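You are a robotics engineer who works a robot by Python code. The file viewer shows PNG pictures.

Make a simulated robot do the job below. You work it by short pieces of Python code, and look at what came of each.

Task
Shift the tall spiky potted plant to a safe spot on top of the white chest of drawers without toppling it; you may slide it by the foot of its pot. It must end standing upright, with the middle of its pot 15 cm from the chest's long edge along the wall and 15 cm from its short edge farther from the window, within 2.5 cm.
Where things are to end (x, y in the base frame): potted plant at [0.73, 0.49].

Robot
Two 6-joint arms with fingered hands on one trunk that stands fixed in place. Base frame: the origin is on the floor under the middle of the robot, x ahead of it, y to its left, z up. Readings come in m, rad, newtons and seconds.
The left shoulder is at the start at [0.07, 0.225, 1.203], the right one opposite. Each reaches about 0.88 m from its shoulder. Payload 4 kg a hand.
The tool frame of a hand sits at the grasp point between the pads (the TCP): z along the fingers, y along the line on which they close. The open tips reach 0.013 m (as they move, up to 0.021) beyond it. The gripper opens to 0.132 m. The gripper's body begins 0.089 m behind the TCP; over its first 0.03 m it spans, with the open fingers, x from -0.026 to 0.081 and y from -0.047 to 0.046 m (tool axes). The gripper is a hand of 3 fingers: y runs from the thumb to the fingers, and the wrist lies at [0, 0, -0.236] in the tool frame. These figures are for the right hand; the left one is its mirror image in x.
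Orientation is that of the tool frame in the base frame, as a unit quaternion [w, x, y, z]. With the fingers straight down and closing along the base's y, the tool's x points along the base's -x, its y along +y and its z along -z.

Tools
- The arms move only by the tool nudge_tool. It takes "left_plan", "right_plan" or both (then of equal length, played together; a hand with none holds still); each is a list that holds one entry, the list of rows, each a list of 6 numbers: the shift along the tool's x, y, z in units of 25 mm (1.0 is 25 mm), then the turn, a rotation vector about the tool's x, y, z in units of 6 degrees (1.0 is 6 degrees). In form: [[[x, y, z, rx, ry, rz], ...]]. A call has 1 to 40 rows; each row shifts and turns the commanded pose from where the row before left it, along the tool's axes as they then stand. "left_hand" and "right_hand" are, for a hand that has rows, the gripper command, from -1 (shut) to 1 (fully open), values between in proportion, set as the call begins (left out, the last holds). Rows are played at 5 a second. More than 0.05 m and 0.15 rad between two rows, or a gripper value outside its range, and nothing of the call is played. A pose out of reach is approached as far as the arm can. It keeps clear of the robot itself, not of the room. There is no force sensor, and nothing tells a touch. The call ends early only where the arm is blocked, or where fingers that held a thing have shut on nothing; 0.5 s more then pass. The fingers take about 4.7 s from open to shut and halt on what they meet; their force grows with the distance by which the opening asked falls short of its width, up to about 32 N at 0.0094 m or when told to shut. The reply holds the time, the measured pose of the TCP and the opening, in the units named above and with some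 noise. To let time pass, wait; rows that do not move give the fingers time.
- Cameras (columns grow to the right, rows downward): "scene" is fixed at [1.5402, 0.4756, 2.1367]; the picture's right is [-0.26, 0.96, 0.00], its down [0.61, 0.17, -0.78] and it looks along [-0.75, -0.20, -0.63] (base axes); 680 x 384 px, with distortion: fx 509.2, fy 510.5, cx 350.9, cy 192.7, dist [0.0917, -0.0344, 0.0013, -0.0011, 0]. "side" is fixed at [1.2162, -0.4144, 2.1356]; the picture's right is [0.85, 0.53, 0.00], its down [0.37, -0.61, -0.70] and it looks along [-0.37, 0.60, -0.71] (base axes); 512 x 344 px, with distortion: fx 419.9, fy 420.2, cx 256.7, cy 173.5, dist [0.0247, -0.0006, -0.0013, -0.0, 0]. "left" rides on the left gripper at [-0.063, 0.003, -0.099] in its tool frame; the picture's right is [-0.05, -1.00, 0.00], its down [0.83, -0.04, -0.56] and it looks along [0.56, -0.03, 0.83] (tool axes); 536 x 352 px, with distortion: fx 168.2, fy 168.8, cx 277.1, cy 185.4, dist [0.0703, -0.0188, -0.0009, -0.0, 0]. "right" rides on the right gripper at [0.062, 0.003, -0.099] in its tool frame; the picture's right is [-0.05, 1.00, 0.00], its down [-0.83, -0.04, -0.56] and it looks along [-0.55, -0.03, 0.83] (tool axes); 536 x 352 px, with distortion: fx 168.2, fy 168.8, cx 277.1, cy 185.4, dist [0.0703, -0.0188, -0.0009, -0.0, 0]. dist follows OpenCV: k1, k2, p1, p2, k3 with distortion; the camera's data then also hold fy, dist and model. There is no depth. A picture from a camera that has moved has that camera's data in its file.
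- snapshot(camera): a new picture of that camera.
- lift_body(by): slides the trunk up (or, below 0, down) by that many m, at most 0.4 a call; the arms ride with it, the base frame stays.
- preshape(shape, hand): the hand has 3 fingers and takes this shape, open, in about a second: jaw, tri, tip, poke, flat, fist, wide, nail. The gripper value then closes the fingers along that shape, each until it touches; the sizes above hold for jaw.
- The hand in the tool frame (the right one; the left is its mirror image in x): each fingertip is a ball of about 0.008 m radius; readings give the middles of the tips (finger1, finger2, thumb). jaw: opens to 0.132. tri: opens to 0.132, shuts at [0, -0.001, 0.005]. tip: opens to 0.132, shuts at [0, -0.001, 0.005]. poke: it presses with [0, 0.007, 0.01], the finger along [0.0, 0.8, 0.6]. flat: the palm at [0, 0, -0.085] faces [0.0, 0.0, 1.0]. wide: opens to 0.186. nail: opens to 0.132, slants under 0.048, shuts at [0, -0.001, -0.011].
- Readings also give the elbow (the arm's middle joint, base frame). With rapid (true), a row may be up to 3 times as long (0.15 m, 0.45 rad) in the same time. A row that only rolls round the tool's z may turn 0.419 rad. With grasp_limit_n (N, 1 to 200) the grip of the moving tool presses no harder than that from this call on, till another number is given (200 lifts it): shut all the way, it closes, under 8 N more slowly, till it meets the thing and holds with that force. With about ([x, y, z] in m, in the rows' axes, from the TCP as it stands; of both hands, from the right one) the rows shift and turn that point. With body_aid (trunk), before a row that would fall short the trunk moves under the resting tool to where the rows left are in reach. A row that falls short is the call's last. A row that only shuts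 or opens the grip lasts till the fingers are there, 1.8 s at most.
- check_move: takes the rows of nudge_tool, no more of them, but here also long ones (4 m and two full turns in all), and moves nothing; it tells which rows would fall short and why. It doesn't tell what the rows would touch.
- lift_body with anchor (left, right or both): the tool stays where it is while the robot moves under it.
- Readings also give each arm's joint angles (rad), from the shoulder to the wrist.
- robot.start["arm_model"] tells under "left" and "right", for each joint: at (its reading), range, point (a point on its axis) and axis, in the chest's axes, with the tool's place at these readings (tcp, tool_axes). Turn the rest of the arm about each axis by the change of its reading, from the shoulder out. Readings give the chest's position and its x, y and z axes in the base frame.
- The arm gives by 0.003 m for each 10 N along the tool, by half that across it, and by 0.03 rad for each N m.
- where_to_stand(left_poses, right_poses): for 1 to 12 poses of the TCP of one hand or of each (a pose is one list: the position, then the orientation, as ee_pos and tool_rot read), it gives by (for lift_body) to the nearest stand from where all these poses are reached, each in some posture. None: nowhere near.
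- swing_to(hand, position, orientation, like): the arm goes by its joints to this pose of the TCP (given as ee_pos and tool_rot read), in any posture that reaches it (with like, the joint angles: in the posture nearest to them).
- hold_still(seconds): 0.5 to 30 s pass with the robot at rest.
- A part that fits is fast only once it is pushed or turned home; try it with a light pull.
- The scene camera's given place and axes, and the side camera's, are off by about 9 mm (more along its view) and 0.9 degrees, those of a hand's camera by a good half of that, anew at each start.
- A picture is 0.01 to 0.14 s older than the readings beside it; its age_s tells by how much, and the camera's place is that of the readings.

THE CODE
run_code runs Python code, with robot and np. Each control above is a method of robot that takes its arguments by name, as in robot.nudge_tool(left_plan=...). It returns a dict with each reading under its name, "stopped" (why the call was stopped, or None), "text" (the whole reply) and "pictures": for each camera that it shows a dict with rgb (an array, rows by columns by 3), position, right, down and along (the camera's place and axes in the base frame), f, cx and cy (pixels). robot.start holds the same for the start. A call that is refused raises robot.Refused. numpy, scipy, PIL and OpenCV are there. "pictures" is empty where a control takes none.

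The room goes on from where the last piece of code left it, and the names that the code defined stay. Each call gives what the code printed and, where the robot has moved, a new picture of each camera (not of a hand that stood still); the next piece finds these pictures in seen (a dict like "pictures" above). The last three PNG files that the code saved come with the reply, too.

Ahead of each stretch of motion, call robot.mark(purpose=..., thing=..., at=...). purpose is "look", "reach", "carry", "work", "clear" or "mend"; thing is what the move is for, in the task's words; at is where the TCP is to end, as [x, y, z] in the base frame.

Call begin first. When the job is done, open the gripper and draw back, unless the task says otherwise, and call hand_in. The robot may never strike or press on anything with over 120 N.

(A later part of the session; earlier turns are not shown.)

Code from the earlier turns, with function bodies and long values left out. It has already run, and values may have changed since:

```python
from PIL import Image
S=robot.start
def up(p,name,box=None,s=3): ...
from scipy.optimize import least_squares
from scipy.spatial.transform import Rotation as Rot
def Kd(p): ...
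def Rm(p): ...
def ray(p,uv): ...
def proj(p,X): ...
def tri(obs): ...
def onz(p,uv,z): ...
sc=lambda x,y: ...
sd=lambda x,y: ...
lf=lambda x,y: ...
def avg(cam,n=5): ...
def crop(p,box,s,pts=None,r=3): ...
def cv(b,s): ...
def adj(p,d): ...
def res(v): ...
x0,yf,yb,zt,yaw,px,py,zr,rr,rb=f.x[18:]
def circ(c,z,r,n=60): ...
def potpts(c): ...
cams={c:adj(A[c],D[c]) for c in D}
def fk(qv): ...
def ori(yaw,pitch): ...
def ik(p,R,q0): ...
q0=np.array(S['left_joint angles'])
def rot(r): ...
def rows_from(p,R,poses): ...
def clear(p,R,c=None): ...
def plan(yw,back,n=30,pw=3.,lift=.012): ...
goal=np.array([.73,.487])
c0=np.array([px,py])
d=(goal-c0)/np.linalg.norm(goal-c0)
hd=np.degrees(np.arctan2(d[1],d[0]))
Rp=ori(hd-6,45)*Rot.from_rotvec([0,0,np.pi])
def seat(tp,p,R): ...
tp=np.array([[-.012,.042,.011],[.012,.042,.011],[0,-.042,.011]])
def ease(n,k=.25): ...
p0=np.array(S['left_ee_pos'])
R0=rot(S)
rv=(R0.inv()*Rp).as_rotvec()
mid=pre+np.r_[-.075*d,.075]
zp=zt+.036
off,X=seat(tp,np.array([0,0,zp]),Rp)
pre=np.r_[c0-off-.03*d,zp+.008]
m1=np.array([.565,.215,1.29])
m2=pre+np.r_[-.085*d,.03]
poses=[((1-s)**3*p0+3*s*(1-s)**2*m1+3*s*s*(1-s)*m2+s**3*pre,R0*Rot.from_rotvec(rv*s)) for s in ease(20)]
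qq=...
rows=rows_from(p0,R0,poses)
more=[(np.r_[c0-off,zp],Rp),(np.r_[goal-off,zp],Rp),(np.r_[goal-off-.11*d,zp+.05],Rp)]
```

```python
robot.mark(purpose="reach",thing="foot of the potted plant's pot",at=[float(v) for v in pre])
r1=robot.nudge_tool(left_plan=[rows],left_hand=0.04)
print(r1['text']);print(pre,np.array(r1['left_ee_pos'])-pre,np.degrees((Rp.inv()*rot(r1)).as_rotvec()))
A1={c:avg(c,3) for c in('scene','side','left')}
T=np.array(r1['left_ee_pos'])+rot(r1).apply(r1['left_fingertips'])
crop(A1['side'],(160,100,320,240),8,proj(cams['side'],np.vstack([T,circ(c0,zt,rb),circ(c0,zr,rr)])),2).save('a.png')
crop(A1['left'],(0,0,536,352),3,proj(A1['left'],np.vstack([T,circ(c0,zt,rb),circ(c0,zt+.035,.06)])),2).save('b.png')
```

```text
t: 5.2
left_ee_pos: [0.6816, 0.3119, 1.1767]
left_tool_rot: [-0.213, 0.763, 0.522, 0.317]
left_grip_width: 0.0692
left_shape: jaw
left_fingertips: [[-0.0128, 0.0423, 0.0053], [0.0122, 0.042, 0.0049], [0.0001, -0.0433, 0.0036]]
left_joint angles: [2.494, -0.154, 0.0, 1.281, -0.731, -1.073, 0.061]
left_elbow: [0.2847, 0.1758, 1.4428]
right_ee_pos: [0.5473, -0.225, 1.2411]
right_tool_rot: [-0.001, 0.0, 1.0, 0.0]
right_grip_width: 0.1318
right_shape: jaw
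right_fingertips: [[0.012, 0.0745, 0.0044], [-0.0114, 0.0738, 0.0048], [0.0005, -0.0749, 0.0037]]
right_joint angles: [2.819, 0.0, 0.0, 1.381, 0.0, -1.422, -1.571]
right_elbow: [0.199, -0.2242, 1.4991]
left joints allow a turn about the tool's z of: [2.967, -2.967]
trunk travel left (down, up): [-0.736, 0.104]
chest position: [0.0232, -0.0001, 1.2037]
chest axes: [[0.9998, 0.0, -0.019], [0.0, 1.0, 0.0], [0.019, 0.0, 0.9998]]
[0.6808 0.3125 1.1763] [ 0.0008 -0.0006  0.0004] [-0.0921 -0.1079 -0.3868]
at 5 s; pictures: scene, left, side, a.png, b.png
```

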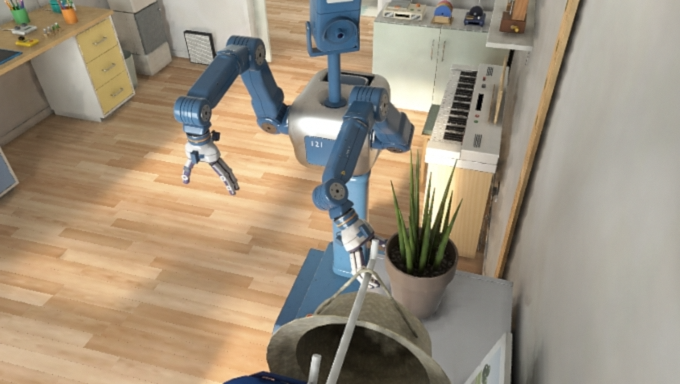

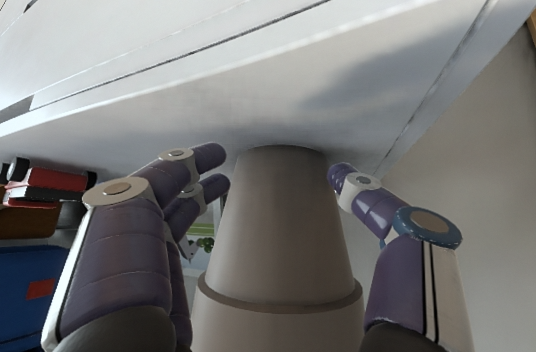

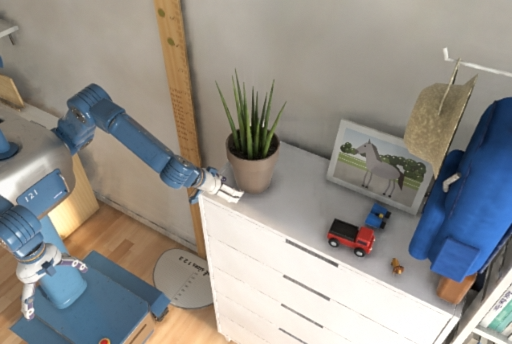

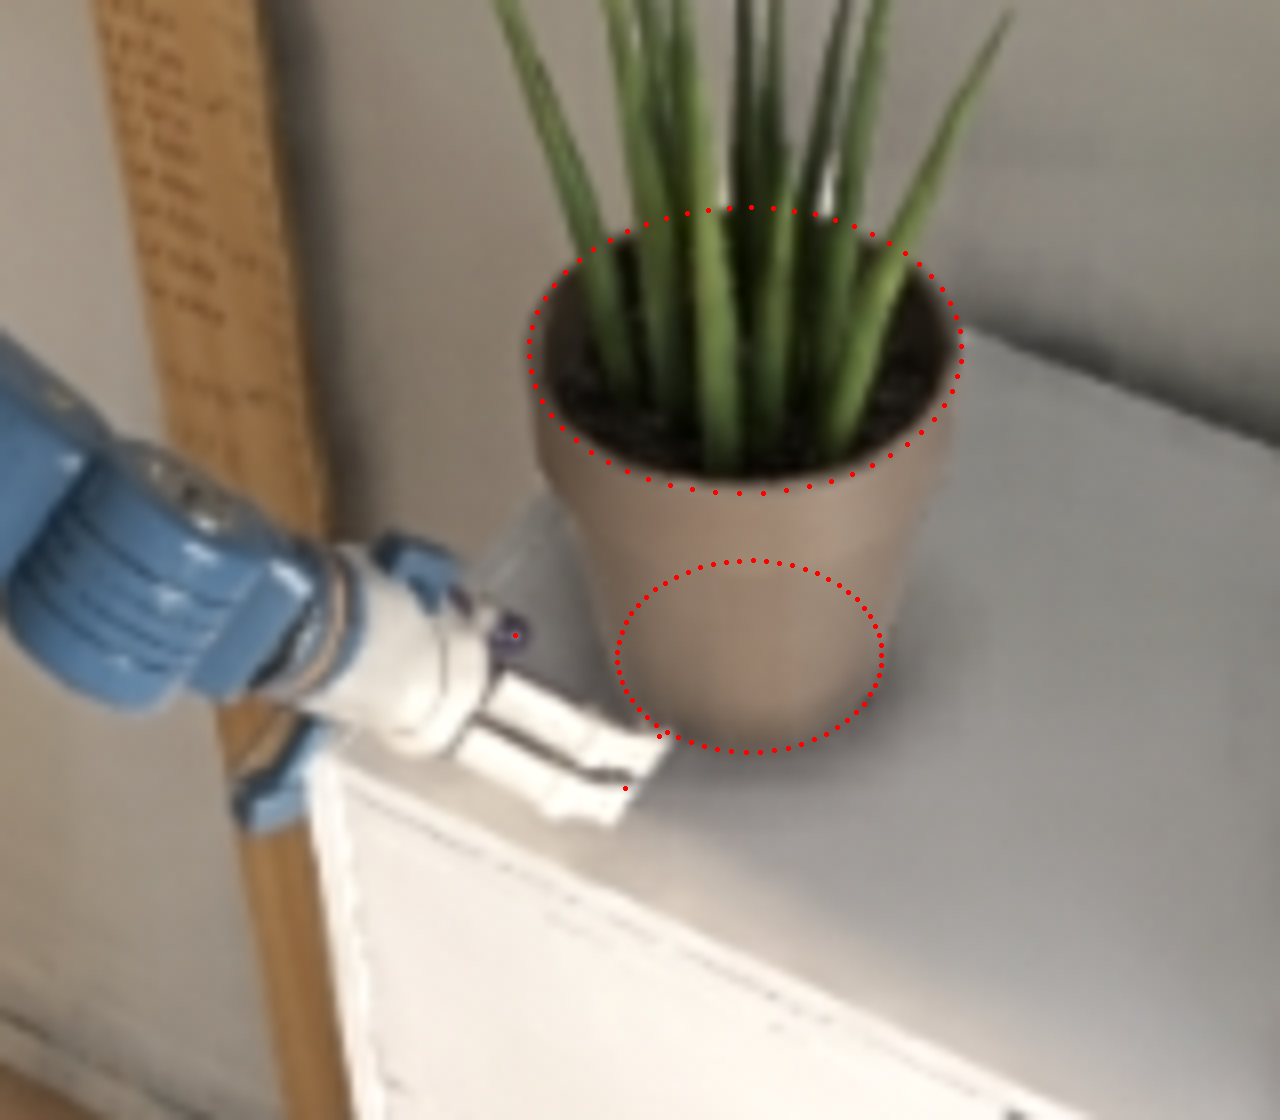

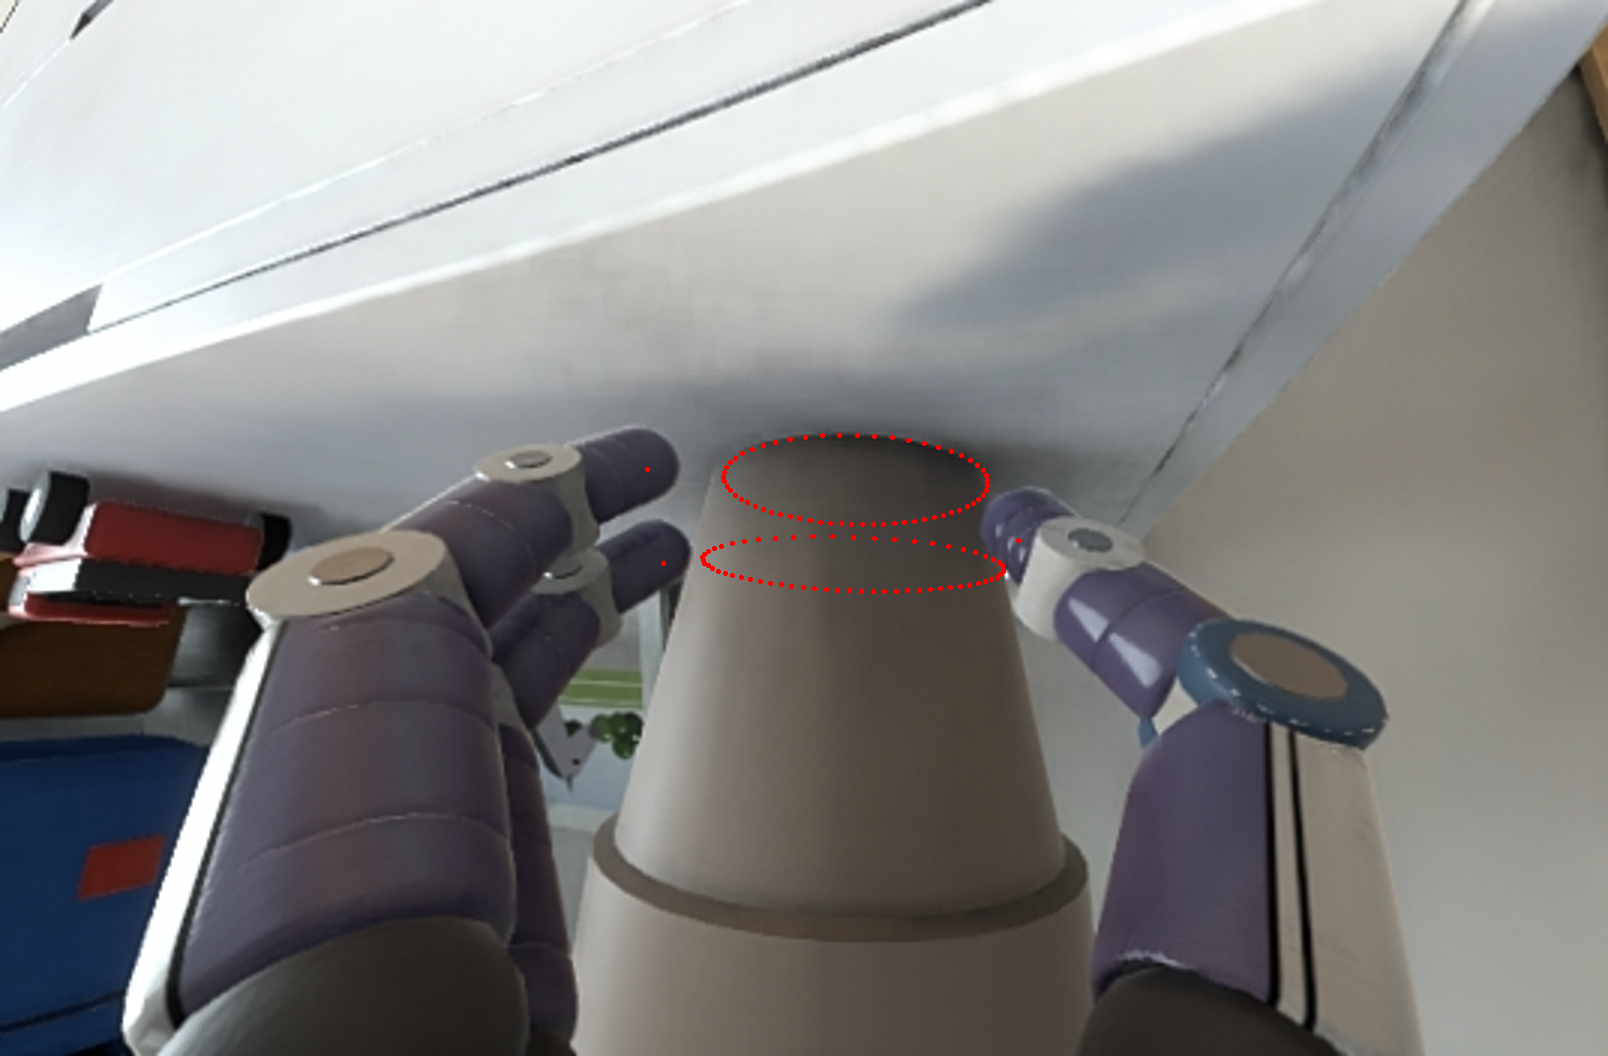

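```python
rb=.057;zp=zt+.032
off,X=seat(np.array(r1['left_fingertips']),np.array([0,0,zp]),Rp);print(off,X)
touch=np.r_[c0+[.0015,0]-off,zp];end=np.r_[goal-off+.002*d,zp]
L1=np.linalg.norm(touch-pre);L2=np.linalg.norm(end-touch)
poses=[(np.array([np.interp(s*(L1+L2),[0,L1,L1+L2],[pre[k],touch[k],end[k]]) for k in range(3)]),Rp) for s in ease(22,.15)]
rows=rows_from(pre,Rp,poses)
ck=robot.check_move(left_plan=[rows])['text'];print(ck);assert 'every row' in ck
robot.mark(purpose="work",thing="potted plant, slid by the foot of its pot",at=[float(v) for v in end])
r2=robot.nudge_tool(left_plan=[rows])
print(r2['text']);print(end,np.array(r2['left_ee_pos'])-end)
A2={c:avg(c,3) for c in('scene','side','left')}
G=np.array([.73,.49]);gp=np.vstack([circ(G,zt,rb),circ(G,zr,rr)])
W=Image.new('RGB',(1840,1040))
W.paste(crop(A2['side'],(215,95,335,215),8,proj(cams['side'],gp),2),(0,0))
W.paste(crop(A2['scene'],(405,220,515,350),8,proj(cams['scene'],gp),2),(960,0));W.save('a.png')
crop(A2['left'],(0,0,536,352),3,proj(A2['left'],np.vstack([circ(G,zt,rb),circ(G,zt+.035,.062)])),2).save('b.png')
```

```text
[0.0157 0.0603] [[ 0.0435 -0.0042  1.1695]
 [-0.0393  0.0184  1.1619]]
every row is in reach
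left fingertips at the last pose, as now bent (base frame): [[0.752, 0.409, 1.153], [0.758, 0.425, 1.17], [0.675, 0.448, 1.161]]
t: 9.9
left_ee_pos: [0.7155, 0.4269, 1.1641]
left_tool_rot: [-0.212, 0.765, 0.519, 0.317]
left_grip_width: 0.0687
left_shape: jaw
left_fingertips: [[-0.0128, 0.0423, 0.0053], [0.0118, 0.0426, 0.0048], [0.0001, -0.0433, 0.0036]]
left_joint angles: [2.368, 0.099, 0.0, 1.105, -0.911, -1.04, -0.054]
left_elbow: [0.313, 0.2572, 1.4125]
right_ee_pos: [0.5458, -0.2266, 1.2393]
right_tool_rot: [-0.001, 0.0, 1.0, 0.001]
right_grip_width: 0.1318
right_shape: jaw
right_fingertips: [[0.012, 0.0745, 0.0044], [-0.0114, 0.0738, 0.0048], [0.0005, -0.0749, 0.0037]]
right_joint angles: [2.819, 0.0, 0.0, 1.382, 0.0, -1.421, -1.571]
right_elbow: [0.199, -0.2242, 1.4991]
left joints allow a turn about the tool's z of: [2.793, -2.967]
trunk travel left (down, up): [-0.736, 0.104]
chest position: [0.0232, -0.0014, 1.2025]
chest axes: [[0.9998, 0.0, -0.0191], [0.0, 1.0, 0.0007], [0.0191, -0.0007, 0.9998]]
[0.7148 0.4287 1.1643] [ 0.0007 -0.0018 -0.0002]
at 10 s; pictures: scene, left, side, a.png, b.png
```

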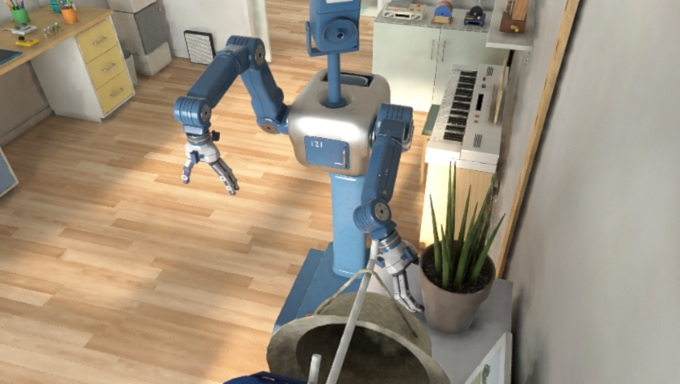

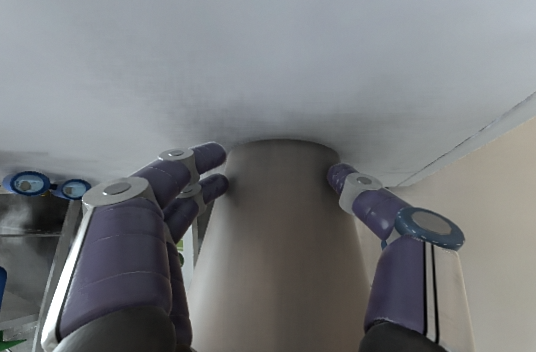

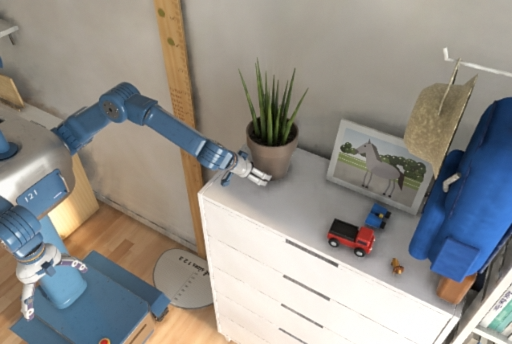

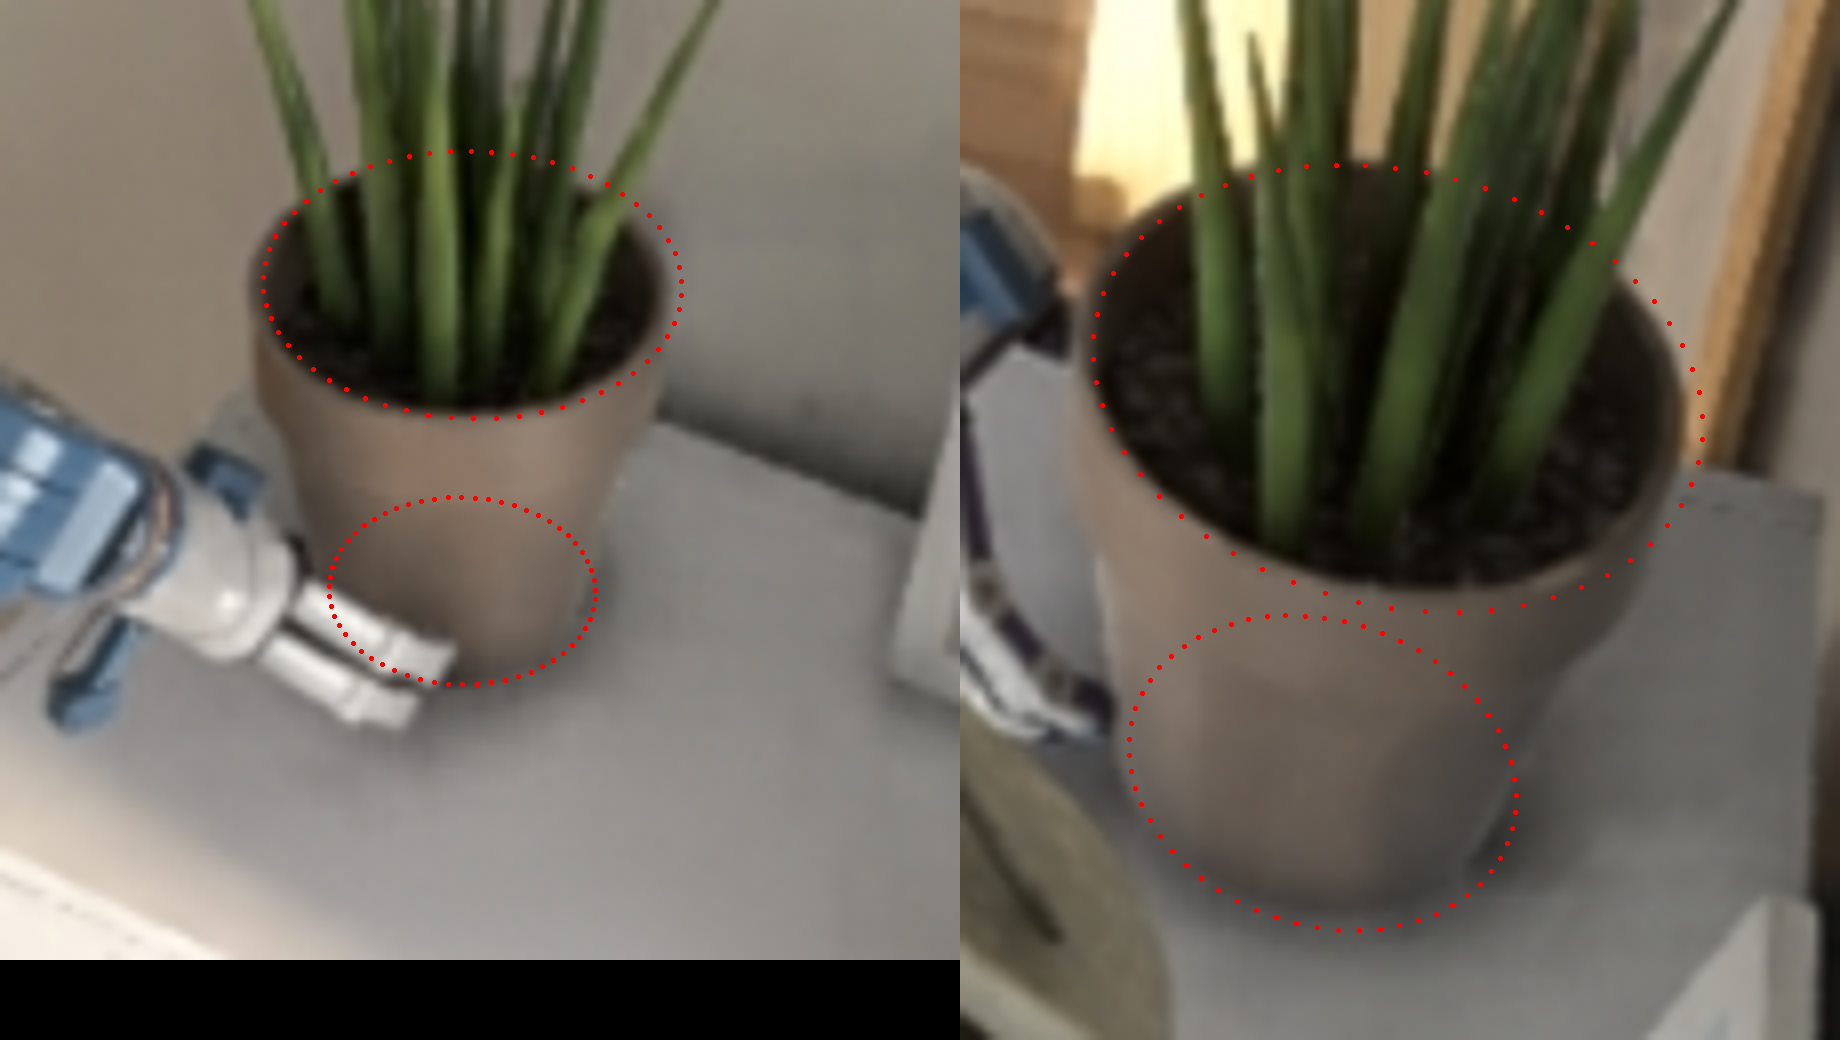

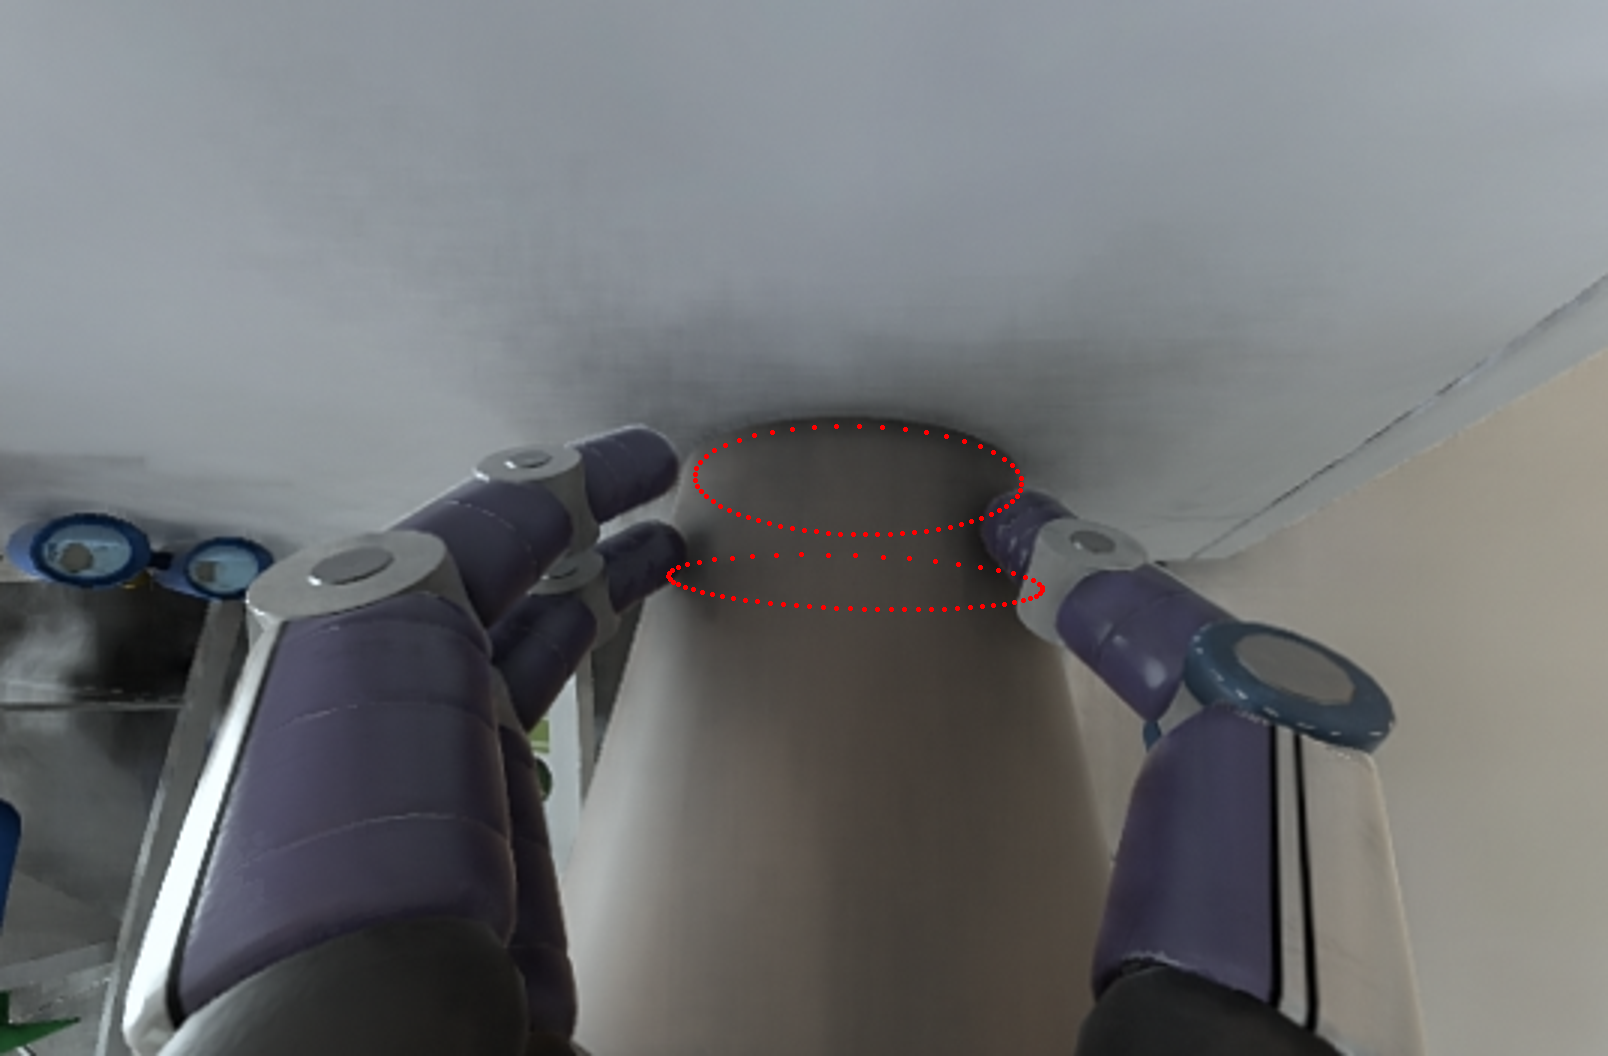

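```python
away=end+np.r_[-.14*d,.06];m=end+np.r_[-.07*d,.005]
poses=[((1-s)**2*end+2*s*(1-s)*m+s*s*away,Rp) for s in ease(11)]
rows=rows_from(end,Rp,poses)
ck=robot.check_move(left_plan=[rows])['text'];print(ck);assert 'every row' in ck
robot.mark(purpose="clear",thing="potted plant",at=[float(v) for v in away])
r3=robot.nudge_tool(left_plan=[rows],left_hand=1.0)
print(r3['stopped'],r3['left_ee_pos'],r3['left_grip_width'])
A3={c:avg(c,3) for c in('scene','side','left')}
W=Image.new('RGB',(1840,1040))
W.paste(crop(A3['side'],(215,95,335,215),8,proj(cams['side'],gp),2),(0,0))
W.paste(crop(A3['scene'],(405,220,515,350),8,proj(cams['scene'],gp),2),(960,0));W.save('a.png')
a=cv((215,95),8);b=cv((405,220),8)
ob=[('side',a(*u)) for u in[(249,285),(290,208),(673,285),(640,210),(462,422)]]+[('scene',b(u-960,v)) for u,v in[(1076,340),(1130,222),(1360,160),(1650,315),(1686,420),(1440,606)]]
Q=np.array([onz(cams[c],u,zr)[:2] for c,u in ob])
cf=least_squares(lambda c:np.linalg.norm(Q-c,axis=1)-rr,G).x;print('pot',cf,'from short edge',cf[0]-x0,'from wall edge',yb-cf[1])
```

```text
every row is in reach
left fingertips at the last pose, as now bent (base frame): [[0.715, 0.274, 1.213], [0.722, 0.289, 1.23], [0.638, 0.313, 1.221]]
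None [0.6765, 0.2935, 1.2238] 0.1318
pot [0.7281 0.4858] from short edge 0.14917086867951246 from wall edge 0.14413430095218766
at 13 s; pictures: scene, left, side, a.png
```

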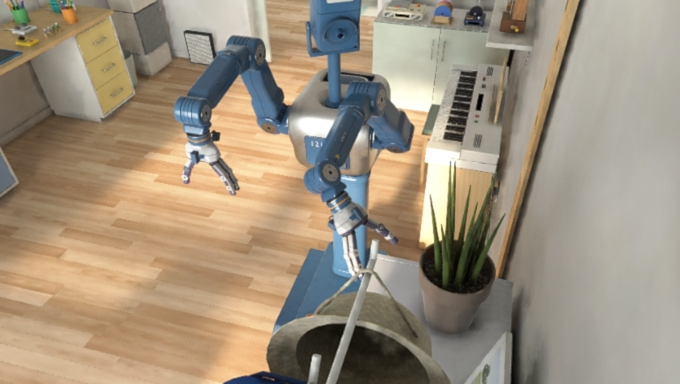

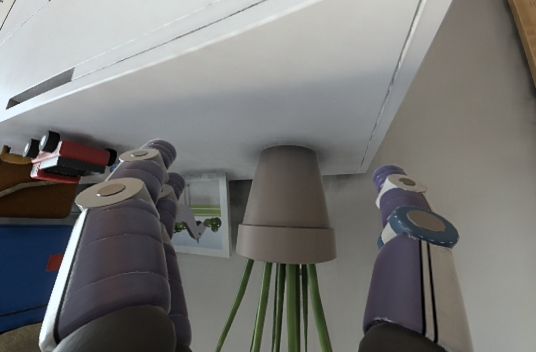

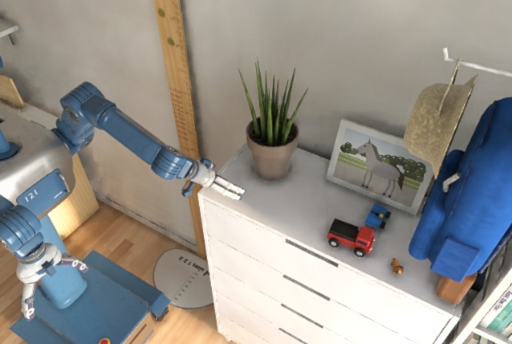

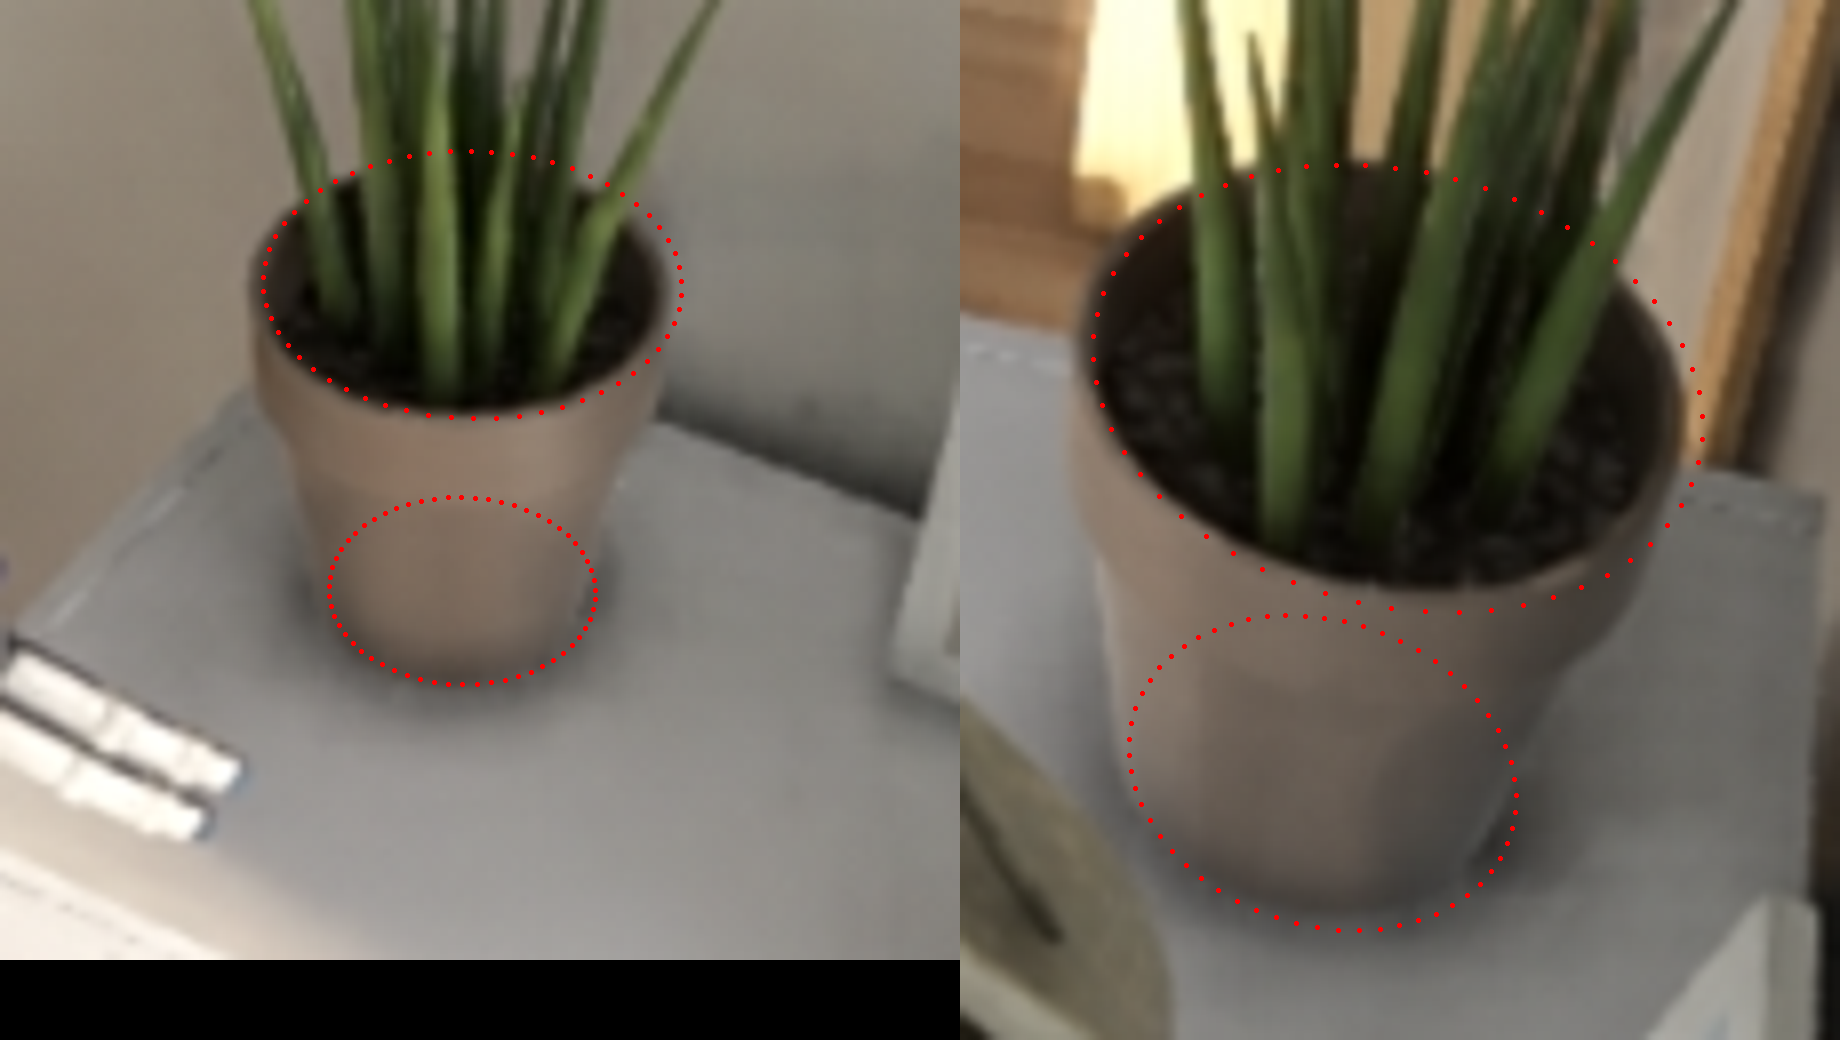

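Request:
hand_in()

```text
Handed in.
```

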